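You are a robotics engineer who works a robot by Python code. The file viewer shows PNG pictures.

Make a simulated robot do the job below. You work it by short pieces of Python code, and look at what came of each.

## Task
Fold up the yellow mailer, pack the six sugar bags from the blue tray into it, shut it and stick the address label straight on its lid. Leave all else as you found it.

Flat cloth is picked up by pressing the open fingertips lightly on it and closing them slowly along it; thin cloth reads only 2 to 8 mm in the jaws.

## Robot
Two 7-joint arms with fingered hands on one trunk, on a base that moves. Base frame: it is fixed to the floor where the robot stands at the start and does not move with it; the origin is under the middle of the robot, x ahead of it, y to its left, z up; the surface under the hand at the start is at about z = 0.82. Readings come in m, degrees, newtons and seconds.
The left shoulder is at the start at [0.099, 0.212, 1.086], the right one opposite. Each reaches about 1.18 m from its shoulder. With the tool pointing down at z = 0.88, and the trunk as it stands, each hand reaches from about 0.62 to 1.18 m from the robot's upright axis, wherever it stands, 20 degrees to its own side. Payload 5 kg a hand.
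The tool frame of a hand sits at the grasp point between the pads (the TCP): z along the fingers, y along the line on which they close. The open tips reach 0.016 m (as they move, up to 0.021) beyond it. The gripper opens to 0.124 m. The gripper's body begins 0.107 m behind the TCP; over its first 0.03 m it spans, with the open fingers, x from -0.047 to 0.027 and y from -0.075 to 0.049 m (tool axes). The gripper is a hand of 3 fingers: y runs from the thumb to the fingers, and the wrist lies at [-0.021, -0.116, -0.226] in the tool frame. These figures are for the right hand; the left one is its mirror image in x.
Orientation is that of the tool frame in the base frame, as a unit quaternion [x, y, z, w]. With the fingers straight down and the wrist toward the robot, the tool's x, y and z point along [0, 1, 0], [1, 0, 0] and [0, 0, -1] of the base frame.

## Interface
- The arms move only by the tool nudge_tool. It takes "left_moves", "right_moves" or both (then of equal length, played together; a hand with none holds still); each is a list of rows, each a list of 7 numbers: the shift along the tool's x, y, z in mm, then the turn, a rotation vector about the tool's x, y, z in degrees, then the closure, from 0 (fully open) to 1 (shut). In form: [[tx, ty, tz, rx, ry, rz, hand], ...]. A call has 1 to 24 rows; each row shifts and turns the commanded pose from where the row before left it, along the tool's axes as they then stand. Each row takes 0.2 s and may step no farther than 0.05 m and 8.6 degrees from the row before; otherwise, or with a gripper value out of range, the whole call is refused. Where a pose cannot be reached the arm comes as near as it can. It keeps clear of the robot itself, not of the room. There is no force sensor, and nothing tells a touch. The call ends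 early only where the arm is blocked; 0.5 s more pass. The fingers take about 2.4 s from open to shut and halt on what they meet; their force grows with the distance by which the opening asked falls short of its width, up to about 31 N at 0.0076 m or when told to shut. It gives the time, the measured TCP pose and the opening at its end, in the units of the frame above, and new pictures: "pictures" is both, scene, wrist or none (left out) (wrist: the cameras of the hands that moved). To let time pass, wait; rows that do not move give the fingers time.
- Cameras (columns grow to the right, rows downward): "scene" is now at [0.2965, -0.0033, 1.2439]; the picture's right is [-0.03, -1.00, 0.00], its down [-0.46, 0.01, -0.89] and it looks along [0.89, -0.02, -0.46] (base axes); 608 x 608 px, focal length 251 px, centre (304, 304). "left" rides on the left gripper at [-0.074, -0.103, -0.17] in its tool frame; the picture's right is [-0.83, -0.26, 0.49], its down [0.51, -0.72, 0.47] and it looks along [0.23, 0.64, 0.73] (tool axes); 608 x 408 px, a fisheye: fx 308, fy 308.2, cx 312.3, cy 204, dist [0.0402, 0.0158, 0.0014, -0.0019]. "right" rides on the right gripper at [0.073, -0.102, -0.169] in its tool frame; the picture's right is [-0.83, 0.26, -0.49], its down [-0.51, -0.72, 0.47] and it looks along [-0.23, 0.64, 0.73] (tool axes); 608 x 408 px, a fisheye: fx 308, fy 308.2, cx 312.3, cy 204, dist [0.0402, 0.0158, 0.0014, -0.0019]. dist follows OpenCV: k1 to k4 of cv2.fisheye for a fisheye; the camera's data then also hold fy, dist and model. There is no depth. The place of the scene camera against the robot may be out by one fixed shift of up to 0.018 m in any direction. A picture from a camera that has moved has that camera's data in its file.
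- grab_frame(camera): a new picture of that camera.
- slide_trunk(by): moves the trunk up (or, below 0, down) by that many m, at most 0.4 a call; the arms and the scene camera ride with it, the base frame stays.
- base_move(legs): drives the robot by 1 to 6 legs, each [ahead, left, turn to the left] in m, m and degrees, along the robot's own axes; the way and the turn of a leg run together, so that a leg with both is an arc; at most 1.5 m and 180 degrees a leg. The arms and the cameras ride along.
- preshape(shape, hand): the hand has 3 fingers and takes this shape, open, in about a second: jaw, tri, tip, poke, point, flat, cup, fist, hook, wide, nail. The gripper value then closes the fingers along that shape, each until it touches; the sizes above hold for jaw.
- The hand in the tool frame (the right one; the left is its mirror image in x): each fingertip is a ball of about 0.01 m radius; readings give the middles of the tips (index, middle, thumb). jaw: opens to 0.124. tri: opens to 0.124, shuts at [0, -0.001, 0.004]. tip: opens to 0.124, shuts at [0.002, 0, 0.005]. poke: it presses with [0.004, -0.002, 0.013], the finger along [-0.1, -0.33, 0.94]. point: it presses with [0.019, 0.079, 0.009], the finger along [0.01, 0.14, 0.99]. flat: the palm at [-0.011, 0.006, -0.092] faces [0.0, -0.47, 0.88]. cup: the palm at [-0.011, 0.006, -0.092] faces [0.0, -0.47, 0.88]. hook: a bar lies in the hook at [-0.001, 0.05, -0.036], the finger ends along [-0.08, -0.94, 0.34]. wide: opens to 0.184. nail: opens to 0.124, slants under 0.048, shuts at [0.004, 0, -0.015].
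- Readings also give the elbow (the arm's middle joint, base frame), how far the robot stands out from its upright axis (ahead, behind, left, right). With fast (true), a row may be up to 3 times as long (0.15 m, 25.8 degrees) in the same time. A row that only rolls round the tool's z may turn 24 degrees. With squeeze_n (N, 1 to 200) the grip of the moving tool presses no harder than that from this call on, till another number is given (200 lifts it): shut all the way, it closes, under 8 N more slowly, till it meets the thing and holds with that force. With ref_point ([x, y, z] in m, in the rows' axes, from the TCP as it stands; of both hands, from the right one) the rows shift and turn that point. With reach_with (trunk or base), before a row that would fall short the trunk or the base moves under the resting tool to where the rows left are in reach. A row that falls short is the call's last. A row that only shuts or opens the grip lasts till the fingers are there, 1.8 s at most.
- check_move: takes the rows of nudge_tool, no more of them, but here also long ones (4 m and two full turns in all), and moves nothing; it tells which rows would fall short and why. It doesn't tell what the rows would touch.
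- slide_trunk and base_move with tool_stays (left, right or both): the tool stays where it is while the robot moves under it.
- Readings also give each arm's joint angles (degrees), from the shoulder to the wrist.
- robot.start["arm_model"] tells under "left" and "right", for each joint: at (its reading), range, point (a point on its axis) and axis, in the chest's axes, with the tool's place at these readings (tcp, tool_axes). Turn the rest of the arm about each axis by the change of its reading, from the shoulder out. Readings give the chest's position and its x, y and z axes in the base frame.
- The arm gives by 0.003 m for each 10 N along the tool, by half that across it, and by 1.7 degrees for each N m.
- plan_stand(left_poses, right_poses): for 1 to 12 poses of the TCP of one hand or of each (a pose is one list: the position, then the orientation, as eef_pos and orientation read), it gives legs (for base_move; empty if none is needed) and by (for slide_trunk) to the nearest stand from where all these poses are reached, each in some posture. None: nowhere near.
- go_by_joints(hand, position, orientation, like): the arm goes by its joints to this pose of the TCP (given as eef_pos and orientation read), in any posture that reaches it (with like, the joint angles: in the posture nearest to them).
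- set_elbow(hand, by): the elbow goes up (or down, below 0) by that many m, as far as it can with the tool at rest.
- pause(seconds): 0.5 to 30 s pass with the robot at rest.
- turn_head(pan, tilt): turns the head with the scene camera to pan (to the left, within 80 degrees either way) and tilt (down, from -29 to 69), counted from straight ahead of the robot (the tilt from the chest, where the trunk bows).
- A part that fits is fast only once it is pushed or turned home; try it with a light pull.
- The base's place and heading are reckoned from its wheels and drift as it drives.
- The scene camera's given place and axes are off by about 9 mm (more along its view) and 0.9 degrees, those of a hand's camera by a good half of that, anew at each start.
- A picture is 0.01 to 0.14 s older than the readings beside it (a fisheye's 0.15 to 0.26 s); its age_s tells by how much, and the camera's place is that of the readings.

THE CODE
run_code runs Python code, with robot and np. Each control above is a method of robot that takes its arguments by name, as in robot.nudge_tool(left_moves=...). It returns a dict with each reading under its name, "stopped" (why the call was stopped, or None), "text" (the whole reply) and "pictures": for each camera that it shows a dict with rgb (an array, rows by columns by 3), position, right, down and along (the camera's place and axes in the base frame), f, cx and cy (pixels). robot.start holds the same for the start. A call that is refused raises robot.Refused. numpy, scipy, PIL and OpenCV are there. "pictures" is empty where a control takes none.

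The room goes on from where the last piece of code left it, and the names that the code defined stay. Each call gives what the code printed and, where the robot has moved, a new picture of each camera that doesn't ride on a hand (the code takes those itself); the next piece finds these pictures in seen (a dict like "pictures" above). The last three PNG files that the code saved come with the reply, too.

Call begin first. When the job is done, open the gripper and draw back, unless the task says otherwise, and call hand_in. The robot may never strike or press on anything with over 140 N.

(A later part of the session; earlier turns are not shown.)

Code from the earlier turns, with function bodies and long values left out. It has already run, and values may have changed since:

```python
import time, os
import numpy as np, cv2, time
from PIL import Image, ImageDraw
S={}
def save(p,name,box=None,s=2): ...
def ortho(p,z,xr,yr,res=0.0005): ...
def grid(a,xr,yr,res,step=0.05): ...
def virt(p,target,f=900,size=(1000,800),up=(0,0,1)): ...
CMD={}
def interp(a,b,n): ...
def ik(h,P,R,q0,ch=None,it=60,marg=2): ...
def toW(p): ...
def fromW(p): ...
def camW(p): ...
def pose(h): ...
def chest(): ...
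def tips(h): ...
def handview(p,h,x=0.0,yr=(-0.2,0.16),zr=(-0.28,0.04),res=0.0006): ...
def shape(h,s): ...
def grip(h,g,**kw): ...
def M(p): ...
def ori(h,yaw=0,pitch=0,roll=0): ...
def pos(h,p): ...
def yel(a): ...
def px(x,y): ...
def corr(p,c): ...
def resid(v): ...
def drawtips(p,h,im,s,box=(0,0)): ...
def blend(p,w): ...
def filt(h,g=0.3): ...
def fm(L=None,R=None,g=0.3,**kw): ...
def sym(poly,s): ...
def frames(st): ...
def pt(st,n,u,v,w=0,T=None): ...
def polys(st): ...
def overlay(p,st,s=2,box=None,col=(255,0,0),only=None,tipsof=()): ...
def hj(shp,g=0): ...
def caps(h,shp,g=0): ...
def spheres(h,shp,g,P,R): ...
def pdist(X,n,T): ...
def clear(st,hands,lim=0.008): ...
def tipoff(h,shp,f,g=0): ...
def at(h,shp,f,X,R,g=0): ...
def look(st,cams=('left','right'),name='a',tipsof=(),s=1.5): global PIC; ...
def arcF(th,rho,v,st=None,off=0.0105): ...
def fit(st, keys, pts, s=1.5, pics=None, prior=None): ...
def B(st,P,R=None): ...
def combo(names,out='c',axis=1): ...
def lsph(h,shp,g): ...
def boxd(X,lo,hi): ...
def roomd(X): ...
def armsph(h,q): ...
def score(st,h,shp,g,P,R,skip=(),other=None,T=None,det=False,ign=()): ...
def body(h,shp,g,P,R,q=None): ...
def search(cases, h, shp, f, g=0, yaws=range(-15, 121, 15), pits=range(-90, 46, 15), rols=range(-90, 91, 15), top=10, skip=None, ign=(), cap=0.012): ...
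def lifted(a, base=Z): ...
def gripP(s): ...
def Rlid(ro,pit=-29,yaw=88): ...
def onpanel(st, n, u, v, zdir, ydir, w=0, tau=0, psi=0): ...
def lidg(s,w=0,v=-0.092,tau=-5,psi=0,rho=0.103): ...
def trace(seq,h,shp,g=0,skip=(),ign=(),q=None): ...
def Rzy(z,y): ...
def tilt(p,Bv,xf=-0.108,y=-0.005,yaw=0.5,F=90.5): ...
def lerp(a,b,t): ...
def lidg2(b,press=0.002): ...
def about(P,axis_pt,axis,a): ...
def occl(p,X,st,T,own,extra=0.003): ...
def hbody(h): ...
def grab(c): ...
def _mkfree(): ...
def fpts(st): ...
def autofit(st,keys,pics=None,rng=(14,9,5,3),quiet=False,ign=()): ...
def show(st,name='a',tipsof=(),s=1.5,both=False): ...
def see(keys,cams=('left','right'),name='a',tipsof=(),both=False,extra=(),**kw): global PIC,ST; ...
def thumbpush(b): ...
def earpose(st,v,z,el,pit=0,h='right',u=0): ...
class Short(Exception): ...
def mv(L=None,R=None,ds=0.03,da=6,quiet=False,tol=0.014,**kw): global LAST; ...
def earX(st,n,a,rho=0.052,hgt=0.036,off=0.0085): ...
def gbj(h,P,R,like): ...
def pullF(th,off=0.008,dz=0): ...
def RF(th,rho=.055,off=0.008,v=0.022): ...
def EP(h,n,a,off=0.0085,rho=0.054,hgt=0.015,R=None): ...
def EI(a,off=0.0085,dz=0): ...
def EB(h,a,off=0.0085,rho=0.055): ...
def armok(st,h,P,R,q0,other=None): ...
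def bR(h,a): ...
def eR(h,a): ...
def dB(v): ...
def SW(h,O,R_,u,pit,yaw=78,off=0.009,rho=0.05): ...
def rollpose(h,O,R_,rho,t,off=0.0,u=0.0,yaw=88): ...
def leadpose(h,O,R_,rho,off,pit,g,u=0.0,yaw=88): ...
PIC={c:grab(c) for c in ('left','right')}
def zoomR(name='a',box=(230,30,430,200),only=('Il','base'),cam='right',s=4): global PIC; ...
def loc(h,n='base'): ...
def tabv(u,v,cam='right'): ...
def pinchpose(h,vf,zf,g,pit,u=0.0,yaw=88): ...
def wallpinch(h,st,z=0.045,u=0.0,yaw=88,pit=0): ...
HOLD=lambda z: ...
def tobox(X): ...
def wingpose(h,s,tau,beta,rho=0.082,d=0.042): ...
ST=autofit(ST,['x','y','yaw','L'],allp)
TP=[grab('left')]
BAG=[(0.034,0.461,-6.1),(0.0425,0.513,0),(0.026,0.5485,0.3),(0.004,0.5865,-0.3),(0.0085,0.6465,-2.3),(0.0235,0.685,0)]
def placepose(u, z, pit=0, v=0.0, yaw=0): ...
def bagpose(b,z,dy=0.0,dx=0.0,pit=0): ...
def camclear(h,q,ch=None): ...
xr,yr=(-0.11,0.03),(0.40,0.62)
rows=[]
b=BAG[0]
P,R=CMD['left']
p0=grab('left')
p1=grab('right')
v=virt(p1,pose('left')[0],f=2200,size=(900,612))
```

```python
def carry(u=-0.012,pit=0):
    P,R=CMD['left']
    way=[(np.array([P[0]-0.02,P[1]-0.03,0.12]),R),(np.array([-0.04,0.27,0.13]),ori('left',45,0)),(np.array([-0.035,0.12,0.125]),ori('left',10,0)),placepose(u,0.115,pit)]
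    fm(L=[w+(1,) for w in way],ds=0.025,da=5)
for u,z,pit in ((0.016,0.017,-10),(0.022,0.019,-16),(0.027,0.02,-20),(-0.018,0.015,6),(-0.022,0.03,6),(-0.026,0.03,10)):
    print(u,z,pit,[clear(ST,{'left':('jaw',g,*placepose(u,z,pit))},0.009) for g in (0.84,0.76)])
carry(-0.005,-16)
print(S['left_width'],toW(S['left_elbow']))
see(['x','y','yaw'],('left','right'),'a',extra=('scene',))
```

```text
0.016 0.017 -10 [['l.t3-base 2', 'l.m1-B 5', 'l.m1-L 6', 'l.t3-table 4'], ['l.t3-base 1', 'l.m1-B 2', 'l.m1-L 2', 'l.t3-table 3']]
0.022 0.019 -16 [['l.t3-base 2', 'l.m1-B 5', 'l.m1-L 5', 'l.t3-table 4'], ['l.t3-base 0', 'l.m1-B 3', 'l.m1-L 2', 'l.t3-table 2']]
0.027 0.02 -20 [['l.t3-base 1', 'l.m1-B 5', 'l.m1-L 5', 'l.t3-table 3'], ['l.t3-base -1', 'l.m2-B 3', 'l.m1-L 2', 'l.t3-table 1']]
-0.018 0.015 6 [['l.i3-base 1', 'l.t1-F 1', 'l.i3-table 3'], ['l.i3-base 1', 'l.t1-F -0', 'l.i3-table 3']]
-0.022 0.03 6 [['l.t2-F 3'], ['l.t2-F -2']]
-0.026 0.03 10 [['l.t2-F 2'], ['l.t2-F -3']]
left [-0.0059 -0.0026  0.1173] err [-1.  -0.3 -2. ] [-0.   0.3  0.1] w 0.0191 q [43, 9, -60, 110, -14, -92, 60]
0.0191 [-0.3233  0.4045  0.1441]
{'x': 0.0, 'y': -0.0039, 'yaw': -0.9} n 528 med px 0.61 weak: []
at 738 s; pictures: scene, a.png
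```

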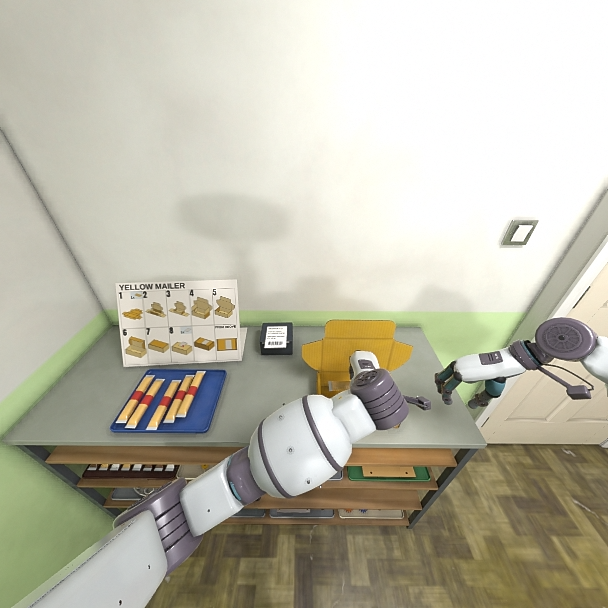

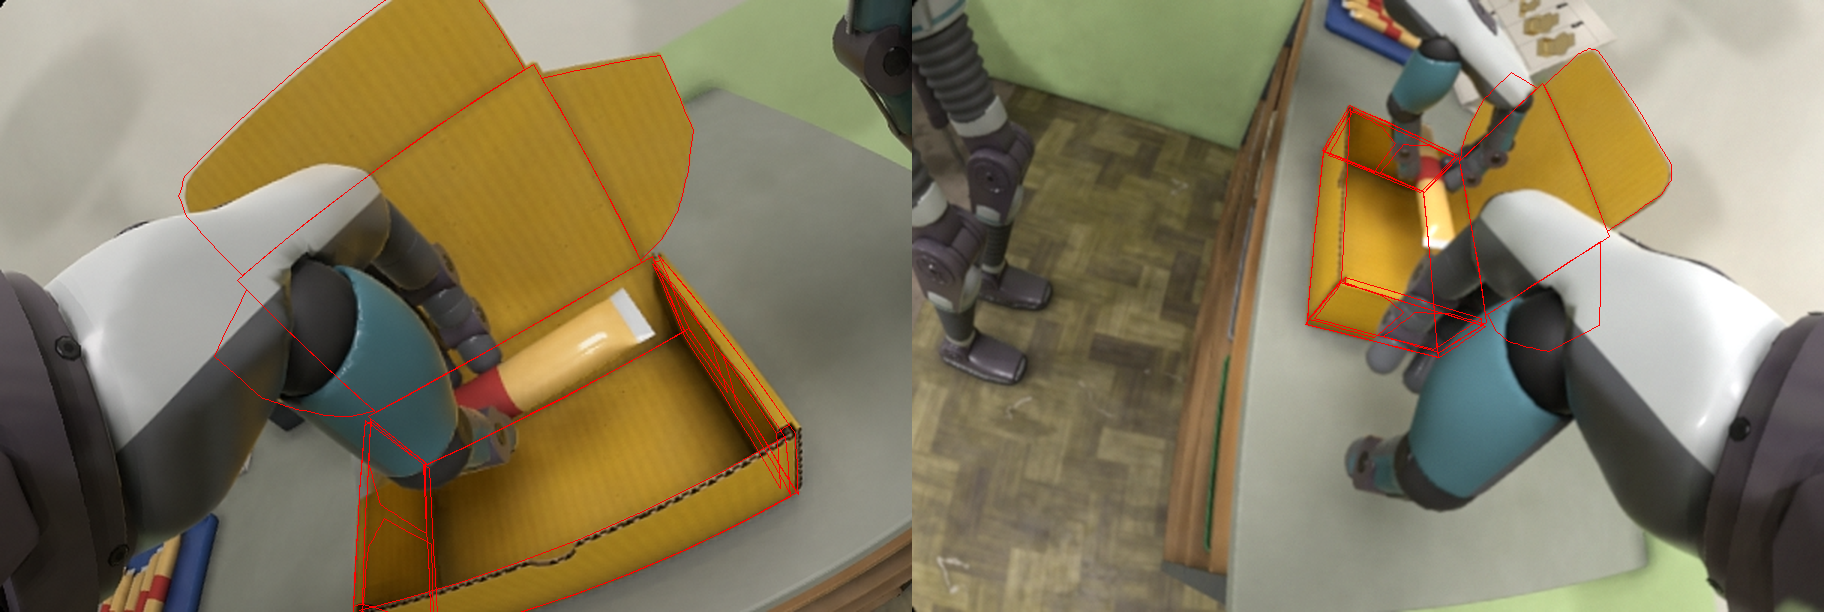

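```python
ST.update(x=0.0008,y=-0.003,yaw=-0.3)
fm(L=[placepose(0.012,0.07,-16)+(1,),placepose(0.02,0.03,-16)+(1,)],ds=0.012)
mv(L=[placepose(0.02,0.0185,-16)+(1,)],ds=0.004)
print(loc('left'),toW(S['left_elbow']))
grip('left',0.76)
mv(L=[placepose(0.019,0.05,-16)],ds=0.008)
fm(L=[placepose(-0.005,0.12,-10)],ds=0.02)
see([],('left','right'),'a')
```

```text
left [ 0.0206 -0.0035  0.0348] err [ 1.  -0.4  0.5] [ 0.1  0.  -0.1] w 0.0191 q [41, 10, -62, 101, -16, -81, 64]
left [ 0.0178 -0.0029  0.0231] err [-1.7  0.2  0.3] [-0.  -0.1 -0.2] w 0.0191 q [40, 10, -62, 100, -17, -80, 64]
[[ 0.0382 -0.0091  0.0228]
 [ 0.0381  0.0144  0.022 ]
 [-0.001  -0.0008  0.0123]] [-0.3469  0.4135  0.1343]
left [ 0.0195 -0.0012  0.053 ] err [ 1.   1.9 -1.3] [ 0.  -0.2 -0.2] w 0.0311 q [42, 10, -61, 103, -16, -83, 63]
left [-0.0042 -0.002   0.1229] err [ 0.8  1.  -1.5] [-0.  -0.2 -0.2] w 0.0304 q [44, 8, -58, 109, -8, -95, 58]
at 745 s; pictures: scene, a.png
```

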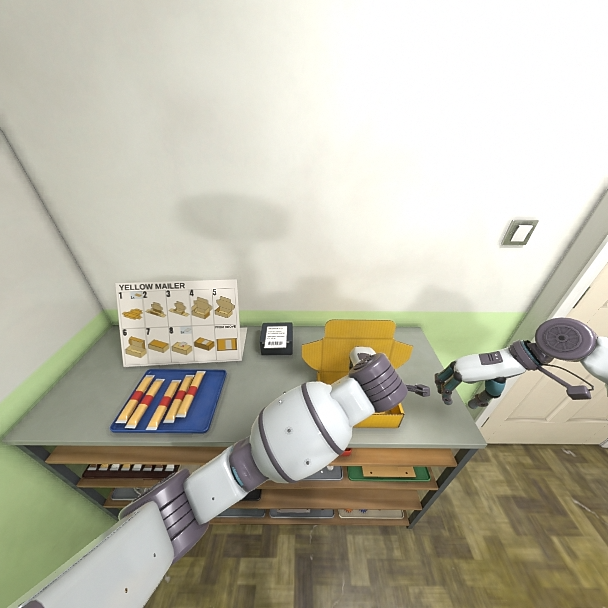

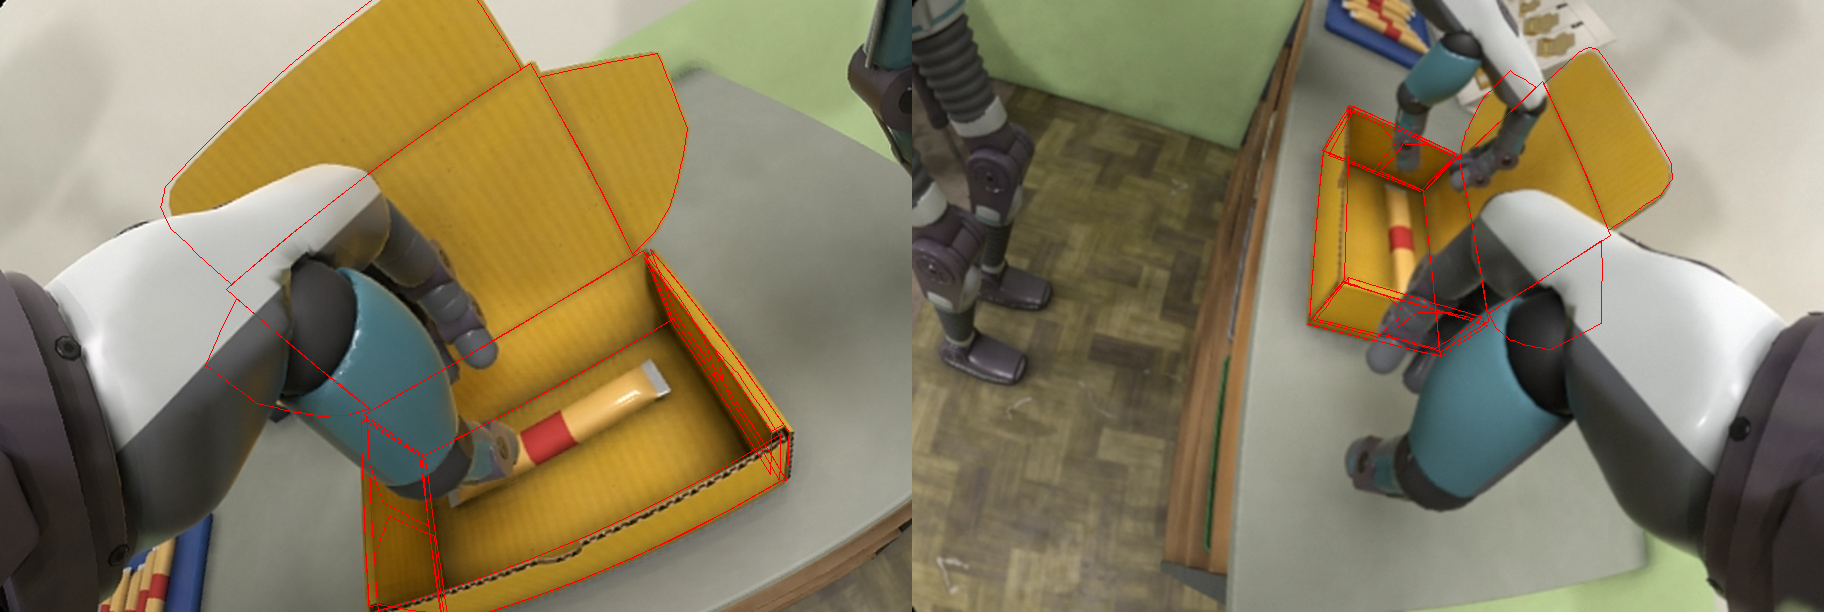

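```python
def boxtop(p,z=0.015,name='b'):
    xr,yr=(-0.09,0.09),(-0.13,0.13)
    im=grid(ortho(p,z,xr,yr,0.0003),xr,yr,0.0003,0.02); im.save(name+'.png')
seqp=[(-0.016,0.06,0),(-0.016,0.0145,0),(0.0,0.015,-4),(0.014,0.016,-10),(0.023,0.017,-15)]
for a in seqp: print(a,clear(ST,{'left':('jaw',1,*placepose(*a))},0.009))
grip('left',1)
fm(L=[placepose(-0.014,0.09,0),placepose(*seqp[0])],ds=0.012)
mv(L=[placepose(*seqp[1])],ds=0.008)
mv(L=[placepose(*a) for a in seqp[2:]],ds=0.004,da=2)
print(loc('left'))
mv(L=[placepose(0.012,0.03,-12)],ds=0.008)
fm(L=[placepose(-0.01,0.12,-3)],ds=0.02)
see(['x','y','yaw'],('left','right'),'a',extra=('scene',)); boxtop(PIC['left'])
```

```text
(-0.016, 0.06, 0) []
(-0.016, 0.0145, 0) ['l.i3-base 3', 'l.t1-F -1', 'l.i3-table 5']
(0.0, 0.015, -4) ['l.t3-base 2', 'l.t3-table 4']
(0.014, 0.016, -10) ['l.t3-base 2', 'l.t3-table 4']
(0.023, 0.017, -15) ['l.t3-base 3', 'l.t3-table 5']
left [-0.0143 -0.0028  0.0637] err [ 0.9  0.1 -0.8] [0.2 0.1 0.2] w 0.0001 q [42, 7, -56, 103, -1, -95, 56]
left [-0.016  -0.0024  0.0182] err [-0.8  0.5 -0.8] [0.2 0.1 0.2] w 0.0001 q [40, 7, -57, 100, -3, -90, 57]
left [ 0.0228 -0.0017  0.021 ] err [ 0.1  1.4 -0.3] [0.2 0.2 0. ] w 0.0001 q [40, 10, -61, 99, -16, -80, 63]
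[[ 0.028  -0.0079  0.0166]
 [ 0.026   0.0167  0.0182]
 [ 0.0152  0.0012  0.0149]]
left [ 0.0129 -0.0017  0.0324] err [ 1.   1.4 -2. ] [ 0.   0.2 -0. ] w 0.0001 q [40, 9, -60, 101, -13, -84, 61]
left [-0.0101 -0.002   0.1251] err [-0.6  0.9  0.6] [ 0.   0.2 -0.2] w 0.0001 q [45, 6, -54, 108, -2, -99, 54]
{'x': 0.0009, 'y': -0.0031, 'yaw': -0.9} n 517 med px 0.50 weak: []
at 755 s; pictures: scene, a.png, b.png
```

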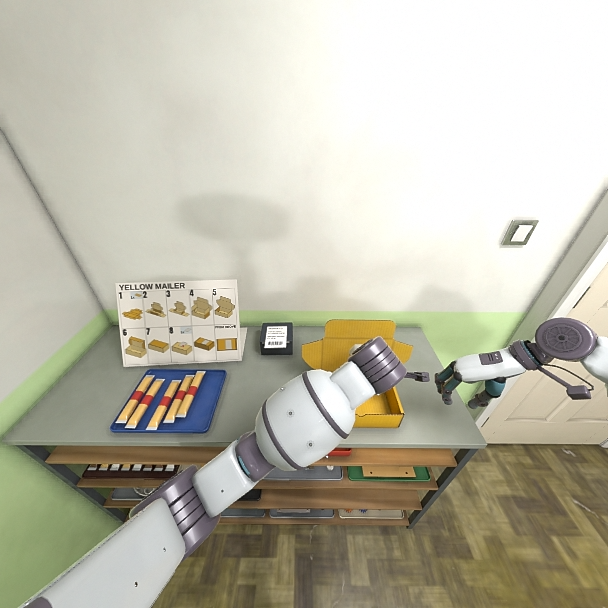

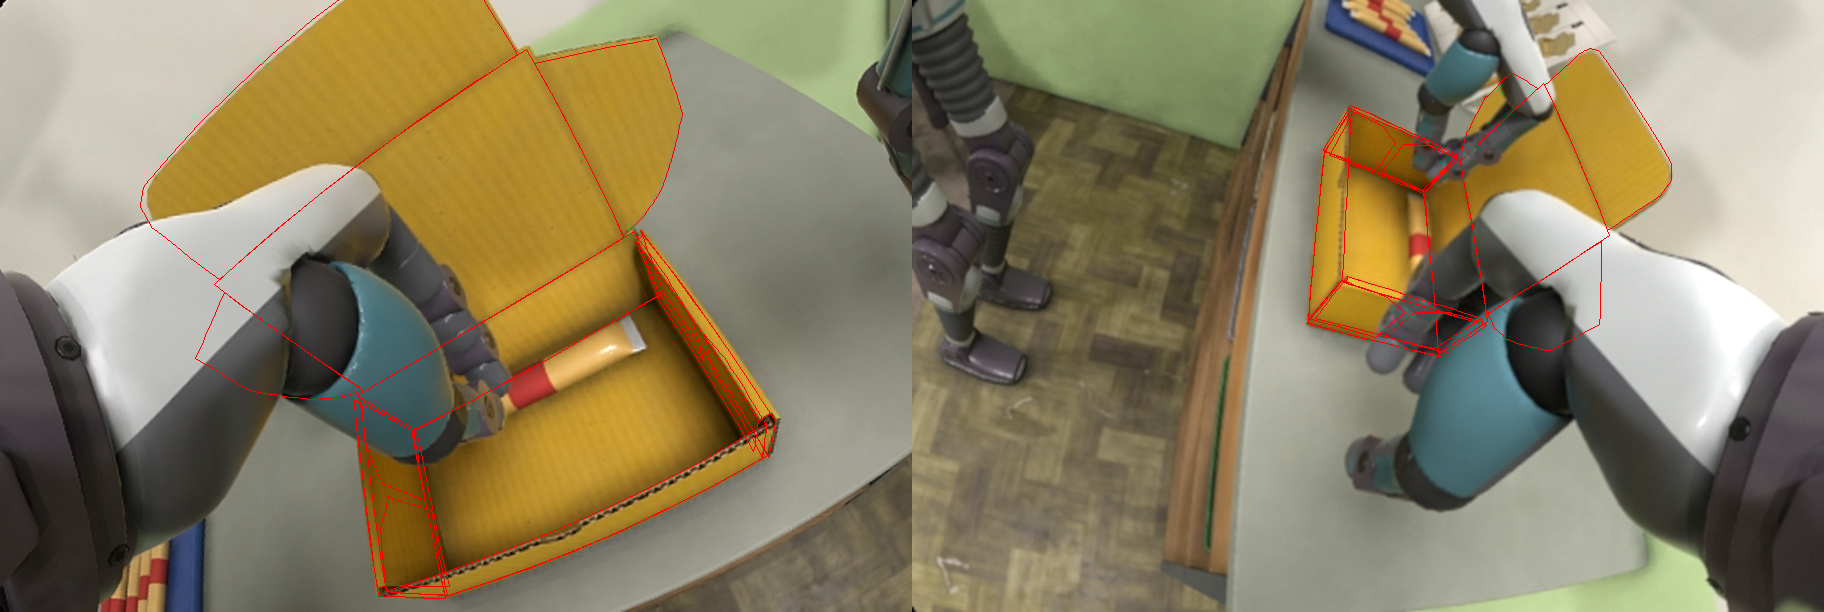

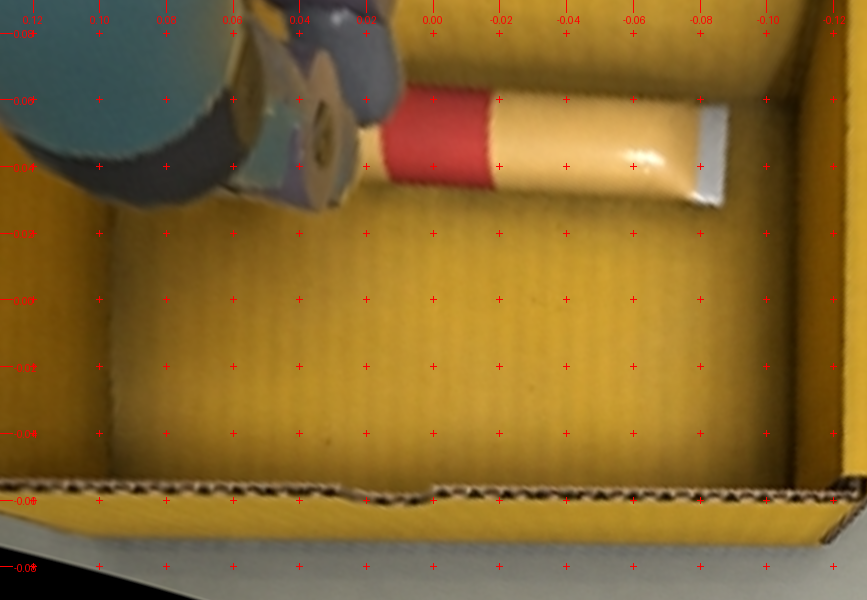

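```python
from scipy import ndimage as ndi
def totray(y=0.56):
    way=[(np.array([-0.035,0.12,0.13]),ori('left',10,0),0.77),(np.array([-0.02,0.3,0.14]),ori('left',20,0)),(np.array([0.0,y,0.12]),ori('left',25,0))]
    fm(L=way,ds=0.035,da=6)
def findbags(name='b'):
    p=grab('left'); xr,yr,res=(-0.11,0.16),(0.40,0.74),0.0004
    a=ortho(p,0.019,xr,yr,res); f=a.astype(float)
    red=(f[...,0]>1.9*f[...,1])&(f[...,0]>70)&(f[...,0]>1.8*f[...,2]); red=ndi.binary_opening(red,iterations=3)
    lab,n=ndi.label(red); out=[]
    im=grid(a,xr,yr,res,0.02); d=ImageDraw.Draw(im)
    for i in range(1,n+1):
        r,c=np.nonzero(lab==i)
        if len(r)<1500: continue
        out.append((round(xr[1]-r.mean()*res,4),round(yr[1]-c.mean()*res,4),len(r))); d.ellipse([c.mean()-3,r.mean()-3,c.mean()+3,r.mean()+3],fill=(0,255,0))
    im.save(name+'.png'); print(sorted(out,key=lambda t:t[1]),p['position'],toW(S['left_elbow']))
totray(0.63); findbags()
```

```text
left [-0.0013  0.6302  0.1187] err [-1.3  0.2 -1.3] [-0.2  0.1  0.3] w 0.0281 q [19, 70, -16, 103, 74, -51, -8]
[(np.float64(0.0436), np.float64(0.5187), 4365), (np.float64(0.0264), np.float64(0.5489), 4928), (np.float64(0.0049), np.float64(0.5869), 4920), (np.float64(0.0063), np.float64(0.644), 3452), (np.float64(0.0171), np.float64(0.6861), 2113)] [-0.1248  0.6109  0.2944] [-0.5267  0.8074  0.3716]
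at 760 s; pictures: scene, b.png
```

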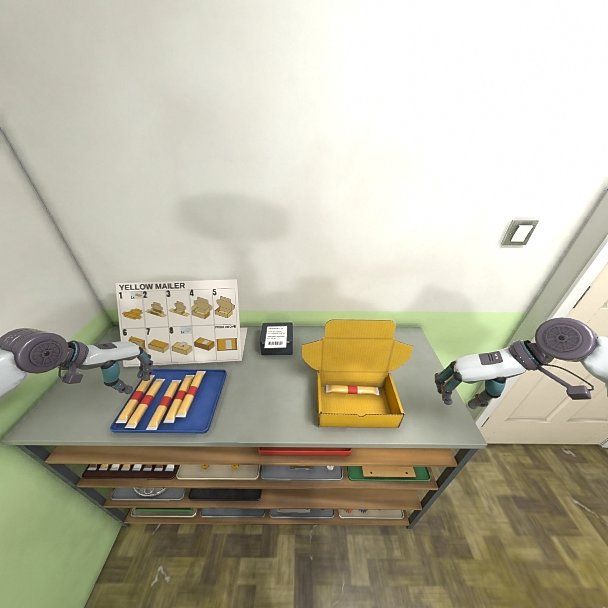

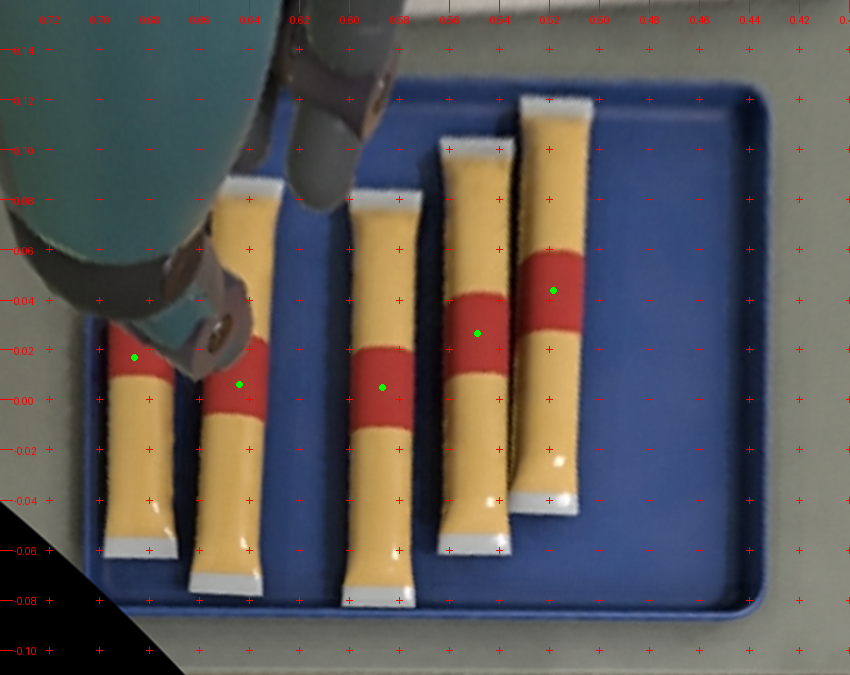

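```python
def pick(b,nb=None,g=0.76,name='a'):
    # nb: distance from this bag's middle to the middle of its left neighbour
    D=0.0215+0.1236*(1-g)
    if nb is None or nb>0.052: th=[(D/2,0.034),(D/2,0.0175)]
    else: th=[(nb/2,0.036),(nb/2-0.001,0.031),(nb-0.0205,0.026),(nb-0.0235,0.021),(nb-0.0255,0.0175)]
    ps=[bagpose(b,z,t-D/2) for t,z in th]
    fm(L=[(ps[0][0]+[0,0,0.05],ps[0][1],g)],ds=0.03)
    fm(L=[(ps[0][0]+[0,0,0.008],ps[0][1],g)],ds=0.012)
    mv(L=ps,ds=0.002)
    print('elbow',toW(S['left_elbow']),camclear('left',S['left_joint angles']))
    p0=grab('left'); grip('left',1,squeeze_n=10); print(S['left_width'],tips('left'))
    P,R=CMD['left']
    mv(L=[(P+[0,0,0.015],R,1)],ds=0.005,quiet=True); mv(L=[(P+[0,0,0.05],R,1)],ds=0.012)
    p1=grab('left')
    Image.fromarray(np.hstack([np.array(save(p,'t',(200,130,608,408),2.2)) for p in (p0,p1)])).save(name+'.png'); os.remove('t.png')
pick((0.039,0.519,-1.5),0.030)
```

```text
left [0.0362 0.5071 0.0915] err [-0.5 -0.8  1. ] [-0.1  0.   0.1] w 0.0295 q [46, 49, -32, 83, 92, -86, -75]
left [0.0362 0.5089 0.0488] err [-0.5  1.   0.3] [-0.1  0.   0.1] w 0.0295 q [44, 48, -32, 80, 91, -84, -78]
left [0.0355 0.4971 0.021 ] err [-0.9 -0.4 -1. ] [0.  0.  0.1] w 0.0305 q [44, 47, -34, 79, 90, -82, -80]
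elbow [-0.3731  0.6944  0.2713] (np.float64(0.0891008586009855), np.float64(0.06630537639002608))
0.0199 [[0.0267 0.4786 0.0155]
 [0.0514 0.4784 0.016 ]
 [0.0358 0.5201 0.017 ]]
left [0.0363 0.4975 0.0716] err [-0.2  0.  -0.4] [0.  0.  0.1] w 0.0192 q [46, 48, -32, 83, 92, -85, -76]
at 771 s; pictures: scene, a.png
```

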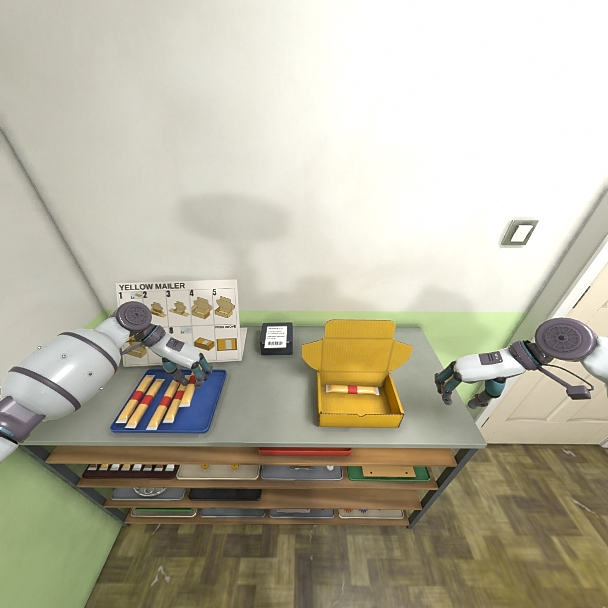

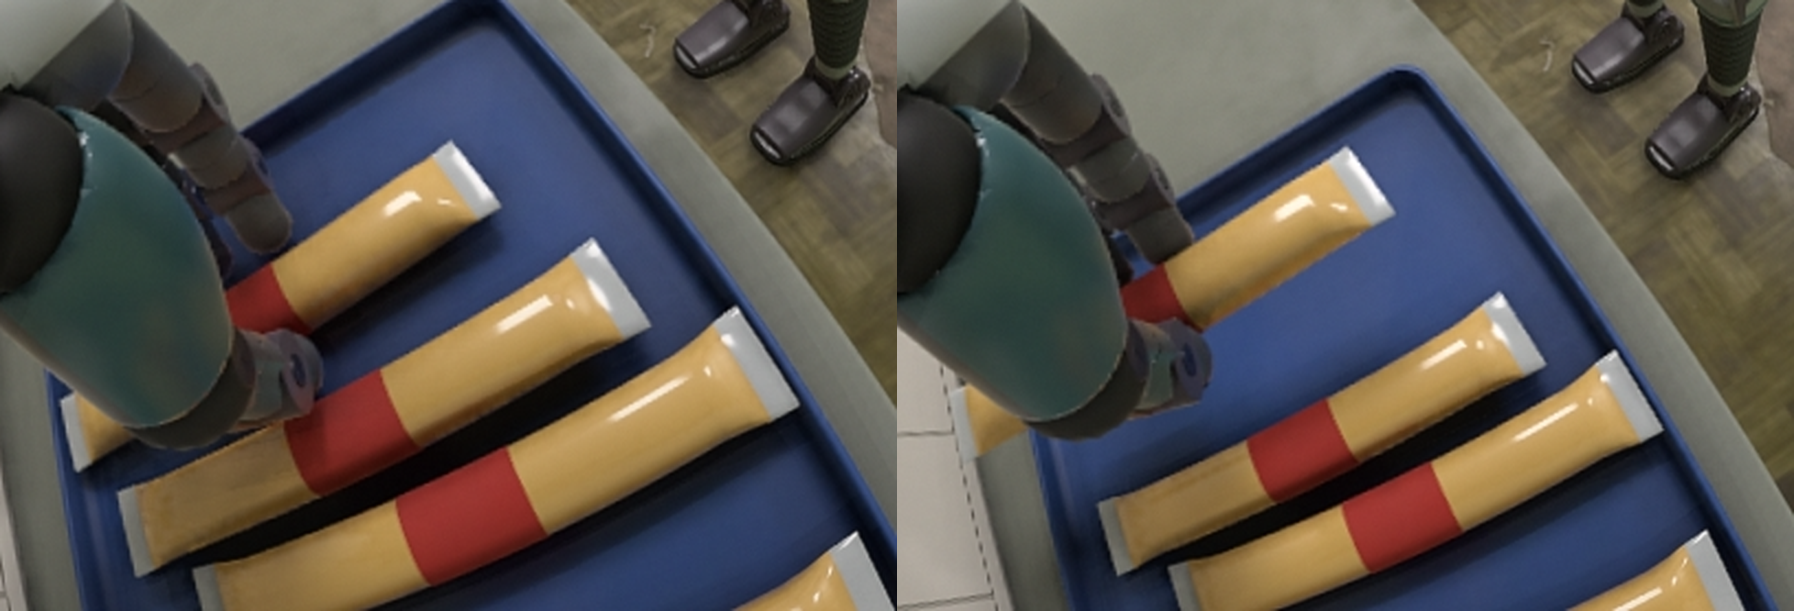

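```python
findbags('b')
def place(u,z,pit,g=0.77):
    carry(-0.005,pit)
    assert S['left_width']>0.014, 'bag lost'
    fm(L=[placepose(u*0.6,0.075,pit)+(1,),placepose(u,z+0.012,pit)+(1,)],ds=0.012)
    mv(L=[placepose(u,z,pit)+(1,)],ds=0.004)
    print(loc('left'))
    grip('left',g)
    mv(L=[placepose(u,z+0.03,pit)],ds=0.008,quiet=True)
    fm(L=[placepose(-0.008,0.125,-5)],ds=0.02)
    see(['x','y','yaw'],('left','right'),'a',extra=('scene',))
place(0.018,0.0205,-18)
```

```text
[(np.float64(0.0569), np.float64(0.4665), 2869), (np.float64(0.0251), np.float64(0.5493), 4573), (np.float64(0.0033), np.float64(0.585), 4974)] [-0.0312  0.6044  0.2465] [-0.3705  0.7052  0.2833]
left [-0.0072 -0.0031  0.1176] err [-1.7 -0.1 -1.7] [ 0.  -0.1 -0. ] w 0.0189 q [39, 8, -57, 110, -19, -89, 56]
left [ 0.0166 -0.0034  0.0357] err [-0.9 -0.  -1.1] [ 0.1 -0.  -0. ] w 0.0187 q [37, 9, -58, 102, -21, -79, 61]
left [ 0.0175 -0.0027  0.0248] err [-0.   0.6  0. ] [ 0.  -0.1 -0. ] w 0.0187 q [36, 9, -59, 100, -21, -78, 61]
[[ 0.0369 -0.0078  0.0248]
 [ 0.0353  0.0163  0.0242]
 [-0.0041  0.0011  0.0141]]
left [-0.0068 -0.0042  0.1263] err [ 0.7 -1.2 -3.2] [ 0.1 -0.2 -0.3] w 0.0279 q [42, 4, -52, 108, -7, -97, 51]
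{'x': 0.0001, 'y': -0.0022, 'yaw': -1.1} n 521 med px 0.54 weak: []
at 785 s; pictures: scene, b.png, a.png
```

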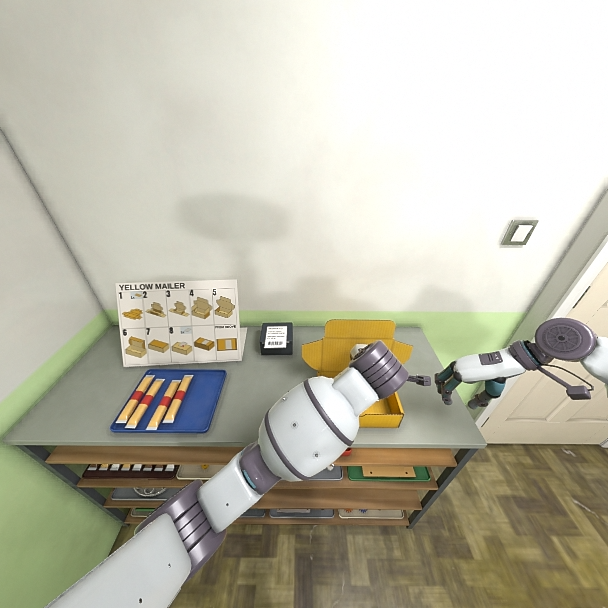

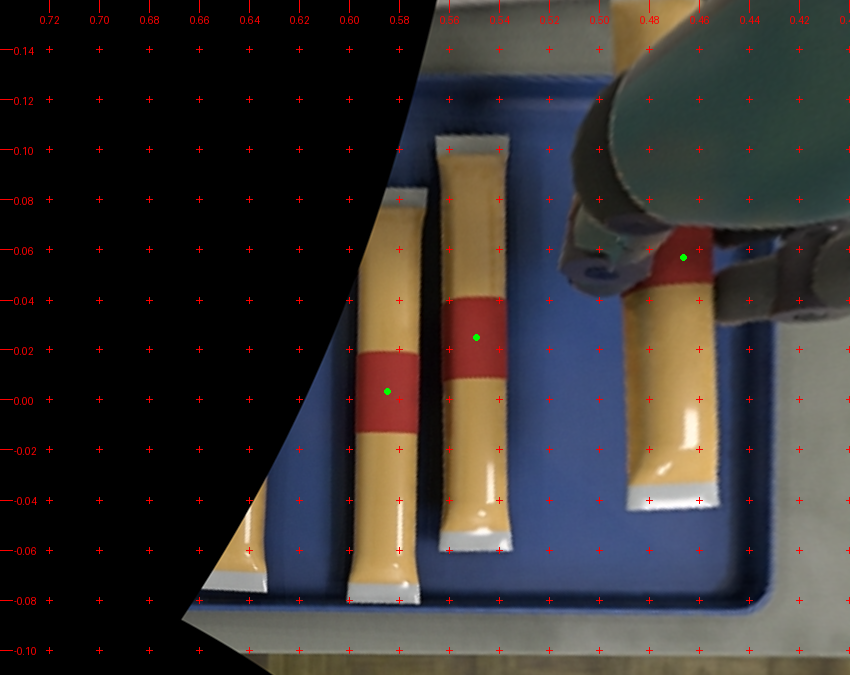

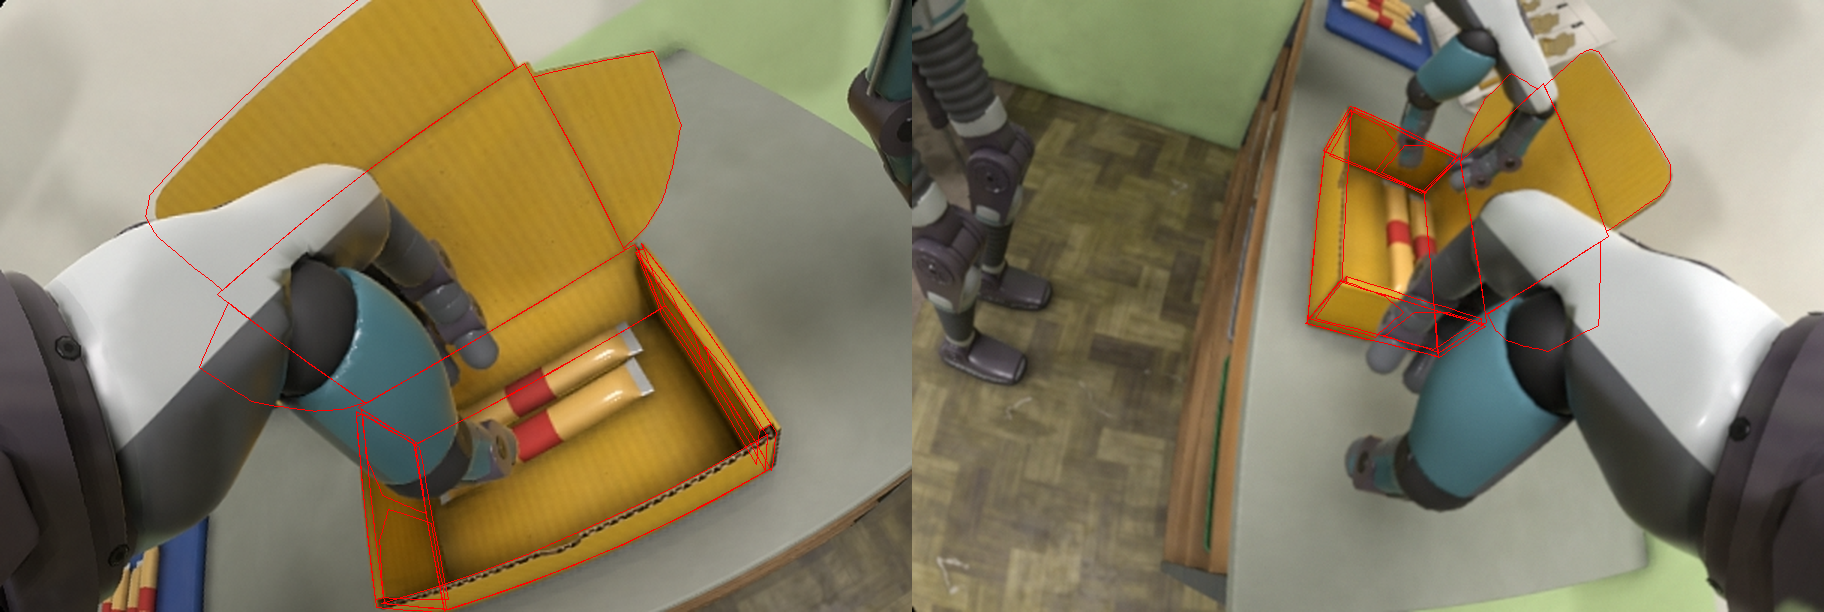

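```python
def goback():
    fm(L=[(np.array([-0.035,0.12,0.13]),ori('left',10,0),0.76),(np.array([-0.03,0.3,0.14]),ori('left',50,0))],ds=0.035,da=6)
goback()
pick((0.023,0.550,0.3),0.036)
findbags('b')
for a in ((-0.017,0.03,0),(-0.017,0.025,0),(-0.012,0.019,-2)):
    print(a,[clear(ST,{'left':('jaw',g,*placepose(*a))},0.009) for g in (0.84,0.78)])
```

```text
left [-0.0317  0.2998  0.1396] err [-1.7 -0.2 -0.4] [-0.  -0.3  0. ] w 0.0288 q [36, 44, -30, 119, 57, -74, -5]
left [0.0219 0.5415 0.0925] err [ 0.9 -0.5  2. ] [-0.1  0.4  0.3] w 0.0288 q [43, 51, -28, 84, 93, -87, -76]
left [0.021  0.5417 0.0476] err [-0.  -0.2 -0.9] [0.1 0.1 0.2] w 0.0288 q [41, 50, -28, 81, 91, -84, -79]
left [0.0191 0.5341 0.0233] err [-1.9 -0.3  1.3] [ 0.2 -0.1 -0.3] w 0.0289 q [40, 49, -29, 80, 90, -83, -81]
elbow [-0.3988  0.7086  0.2675] (np.float64(0.09002393598291826), np.float64(0.06505435915624787))
0.0192 [[0.0114 0.5136 0.0182]
 [0.0354 0.5166 0.0184]
 [0.0187 0.5573 0.0188]]
left [0.0198 0.5348 0.0718] err [-1.3  0.4 -0.2] [ 0.2 -0.1 -0.3] w 0.0189 q [42, 50, -28, 83, 92, -86, -77]
[(np.float64(0.0401), np.float64(0.5049), 2492), (np.float64(0.0035), np.float64(0.5872), 4963), (np.float64(0.0059), np.float64(0.6384), 2229)] [-0.0508  0.6389  0.2475] [-0.3982  0.7209  0.2812]
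(-0.017, 0.03, 0) [['l.t2-F 2'], ['l.t2-F -1']]
(-0.017, 0.025, 0) [['l.t2-F 1'], ['l.t2-F -2']]
(-0.012, 0.019, -2) [['l.t3-base 6', 'l.t1-F -2'], ['l.t3-base 6', 'l.t1-F -3']]
at 798 s; pictures: scene, a.png, b.png
```

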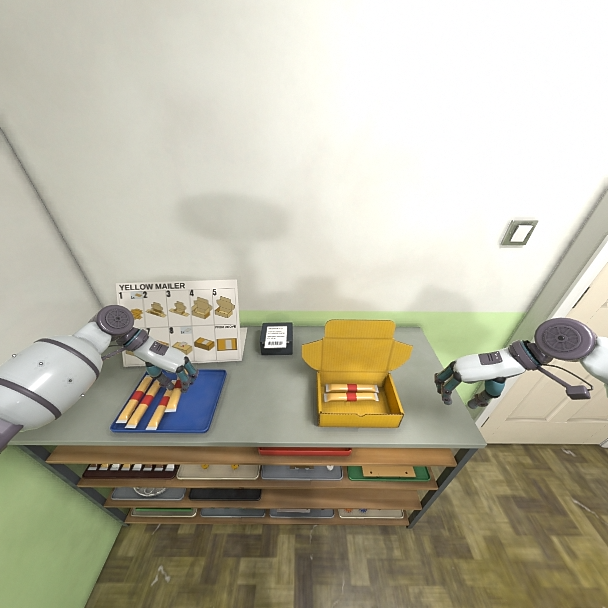

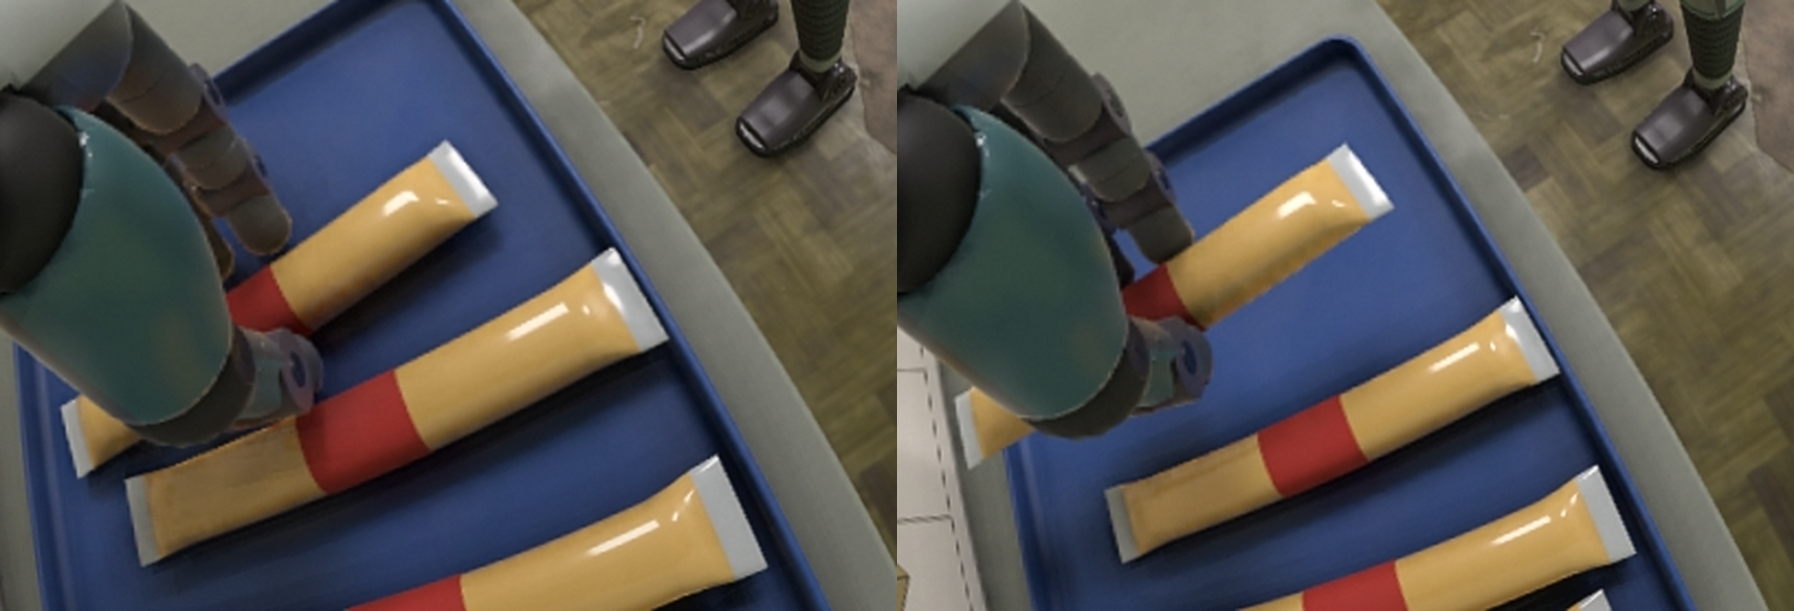

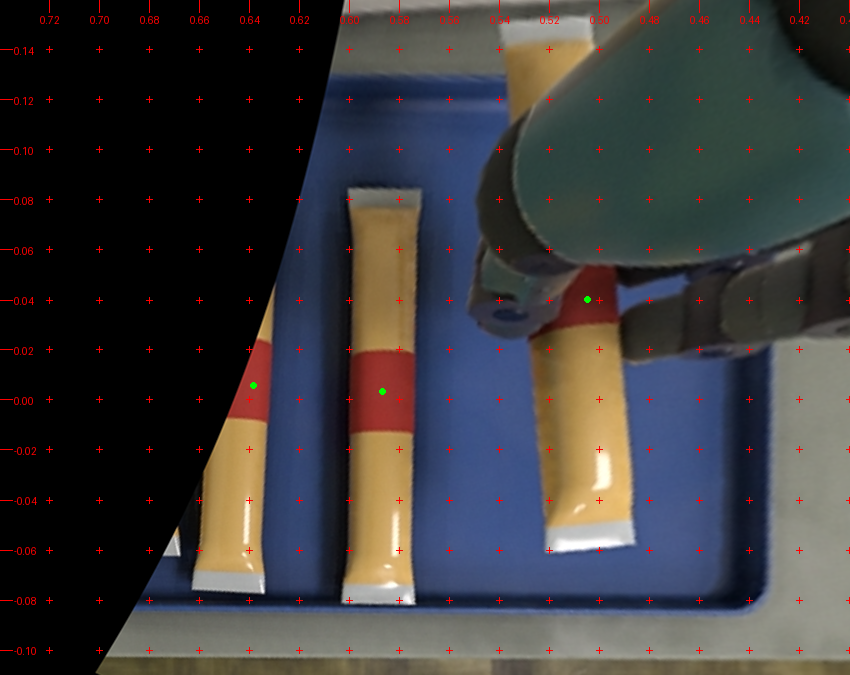

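```python
def place(path,g=0.78,yaw=0,v=0.0):
    u,z,pit=path[0]
    carry(-0.005,pit)
    assert S['left_width']>0.014, 'bag lost'
    fm(L=[placepose(u*0.6,0.08,pit,v,yaw)+(1,),placepose(u,z+0.012,pit,v,yaw)+(1,)],ds=0.012)
    mv(L=[placepose(*a,v,yaw)+(1,) for a in path],ds=0.003,da=2)
    print(loc('left'))
    grip('left',g); u,z,pit=path[-1]
    mv(L=[placepose(u,z+0.03,pit,v,yaw)],ds=0.008,quiet=True)
    fm(L=[placepose(-0.008,0.125,-5)],ds=0.02)
    see(['x','y','yaw'],('left','right'),'a',extra=('scene',))
place([(-0.013,0.028,2),(-0.011,0.023,1),(-0.007,0.019,-1)],yaw=5)
```

```text
left [-0.0044 -0.0031  0.1167] err [ 0.4 -1.  -2.8] [ 0.1  0.1 -0.3] w 0.0179 q [45, 5, -52, 104, 3, -100, 52]
left [-0.0159 -0.0025  0.0445] err [-3.2 -0.6  0. ] [0.2 0.2 0.2] w 0.0179 q [41, 8, -54, 102, 2, -91, 51]
left [-0.0079 -0.0011  0.026 ] err [-0.9  1.   2.5] [ 0.1 -0.3 -0. ] w 0.0169 q [40, 8, -56, 101, -1, -86, 52]
[[ 0.0096 -0.0076  0.0205]
 [ 0.0102  0.0152  0.0203]
 [-0.0309  0.0032  0.0203]]
left [-0.0102 -0.0027  0.129 ] err [-1.9 -0.7 -0.5] [-0.3 -0.3 -0.1] w 0.0261 q [44, 6, -54, 109, -4, -98, 54]
{'x': 0.007, 'y': -0.003, 'yaw': -1.3} n 527 med px 0.56 weak: []
at 813 s; pictures: scene, a.png
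```

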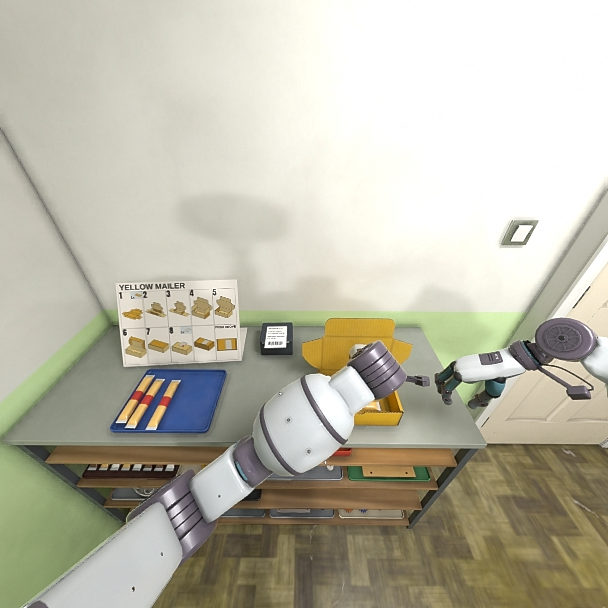

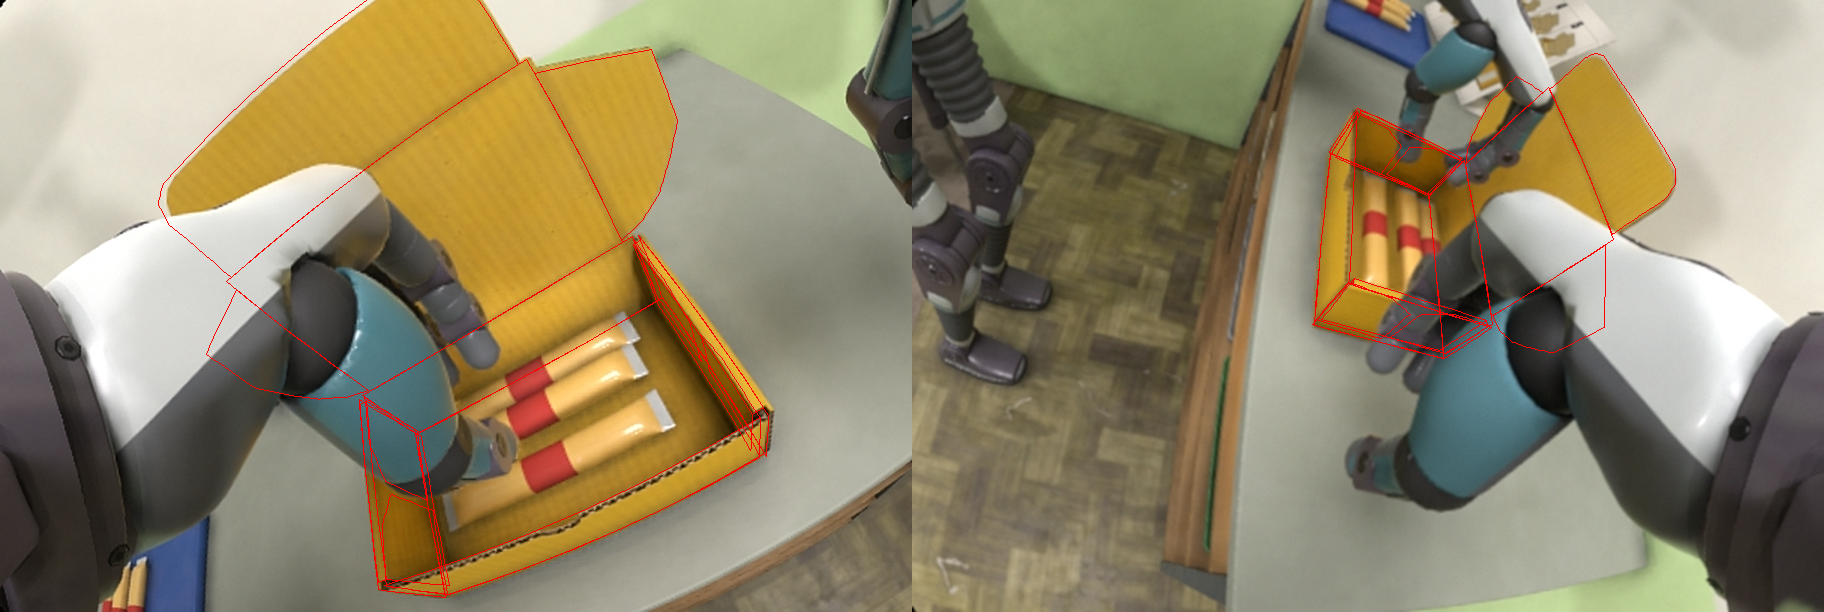

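```python
boxtop(PIC['left'],0.013,'c')
goback()
pick((0.0015,0.587,-0.7),None)
findbags('b')
```

```text
left [-0.0304  0.2995  0.142 ] err [-0.4 -0.5  2. ] [ 0.2 -0.2  0.1] w 0.0282 q [39, 47, -35, 119, 58, -71, -2]
left [-0.0011  0.5868  0.09  ] err [-0.6  0.2  1.5] [-0.4  0.2  0.1] w 0.0282 q [42, 57, -30, 83, 98, -86, -81]
left [-0.0017  0.5873  0.046 ] err [-1.2  0.7 -0.5] [ 0.2 -0.1 -0.1] w 0.0282 q [40, 56, -31, 80, 97, -83, -84]
left [0.0005 0.5879 0.0213] err [ 1.   1.4 -0.7] [ 0.2 -0.1  0.1] w 0.0282 q [40, 54, -32, 78, 96, -82, -86]
elbow [-0.4163  0.7397  0.2962] (np.float64(0.08732910023253761), np.float64(0.0686459953864652))
0.0209 [[-0.0078  0.5686  0.0157]
 [ 0.0161  0.5674  0.0166]
 [-0.0001  0.609   0.0176]]
left [-0.0013  0.5865  0.0708] err [-0.8 -0.  -1.2] [ 0.2 -0.1  0.1] w 0.0199 q [41, 56, -30, 82, 97, -84, -82]
[(np.float64(0.0161), np.float64(0.5552), 3239), (np.float64(0.0093), np.float64(0.6453), 4947), (np.float64(0.0218), np.float64(0.6769), 2267)] [-0.0704  0.6915  0.2461] [-0.4164  0.7499  0.314 ]
at 826 s; pictures: scene, c.png, a.png, b.png
```

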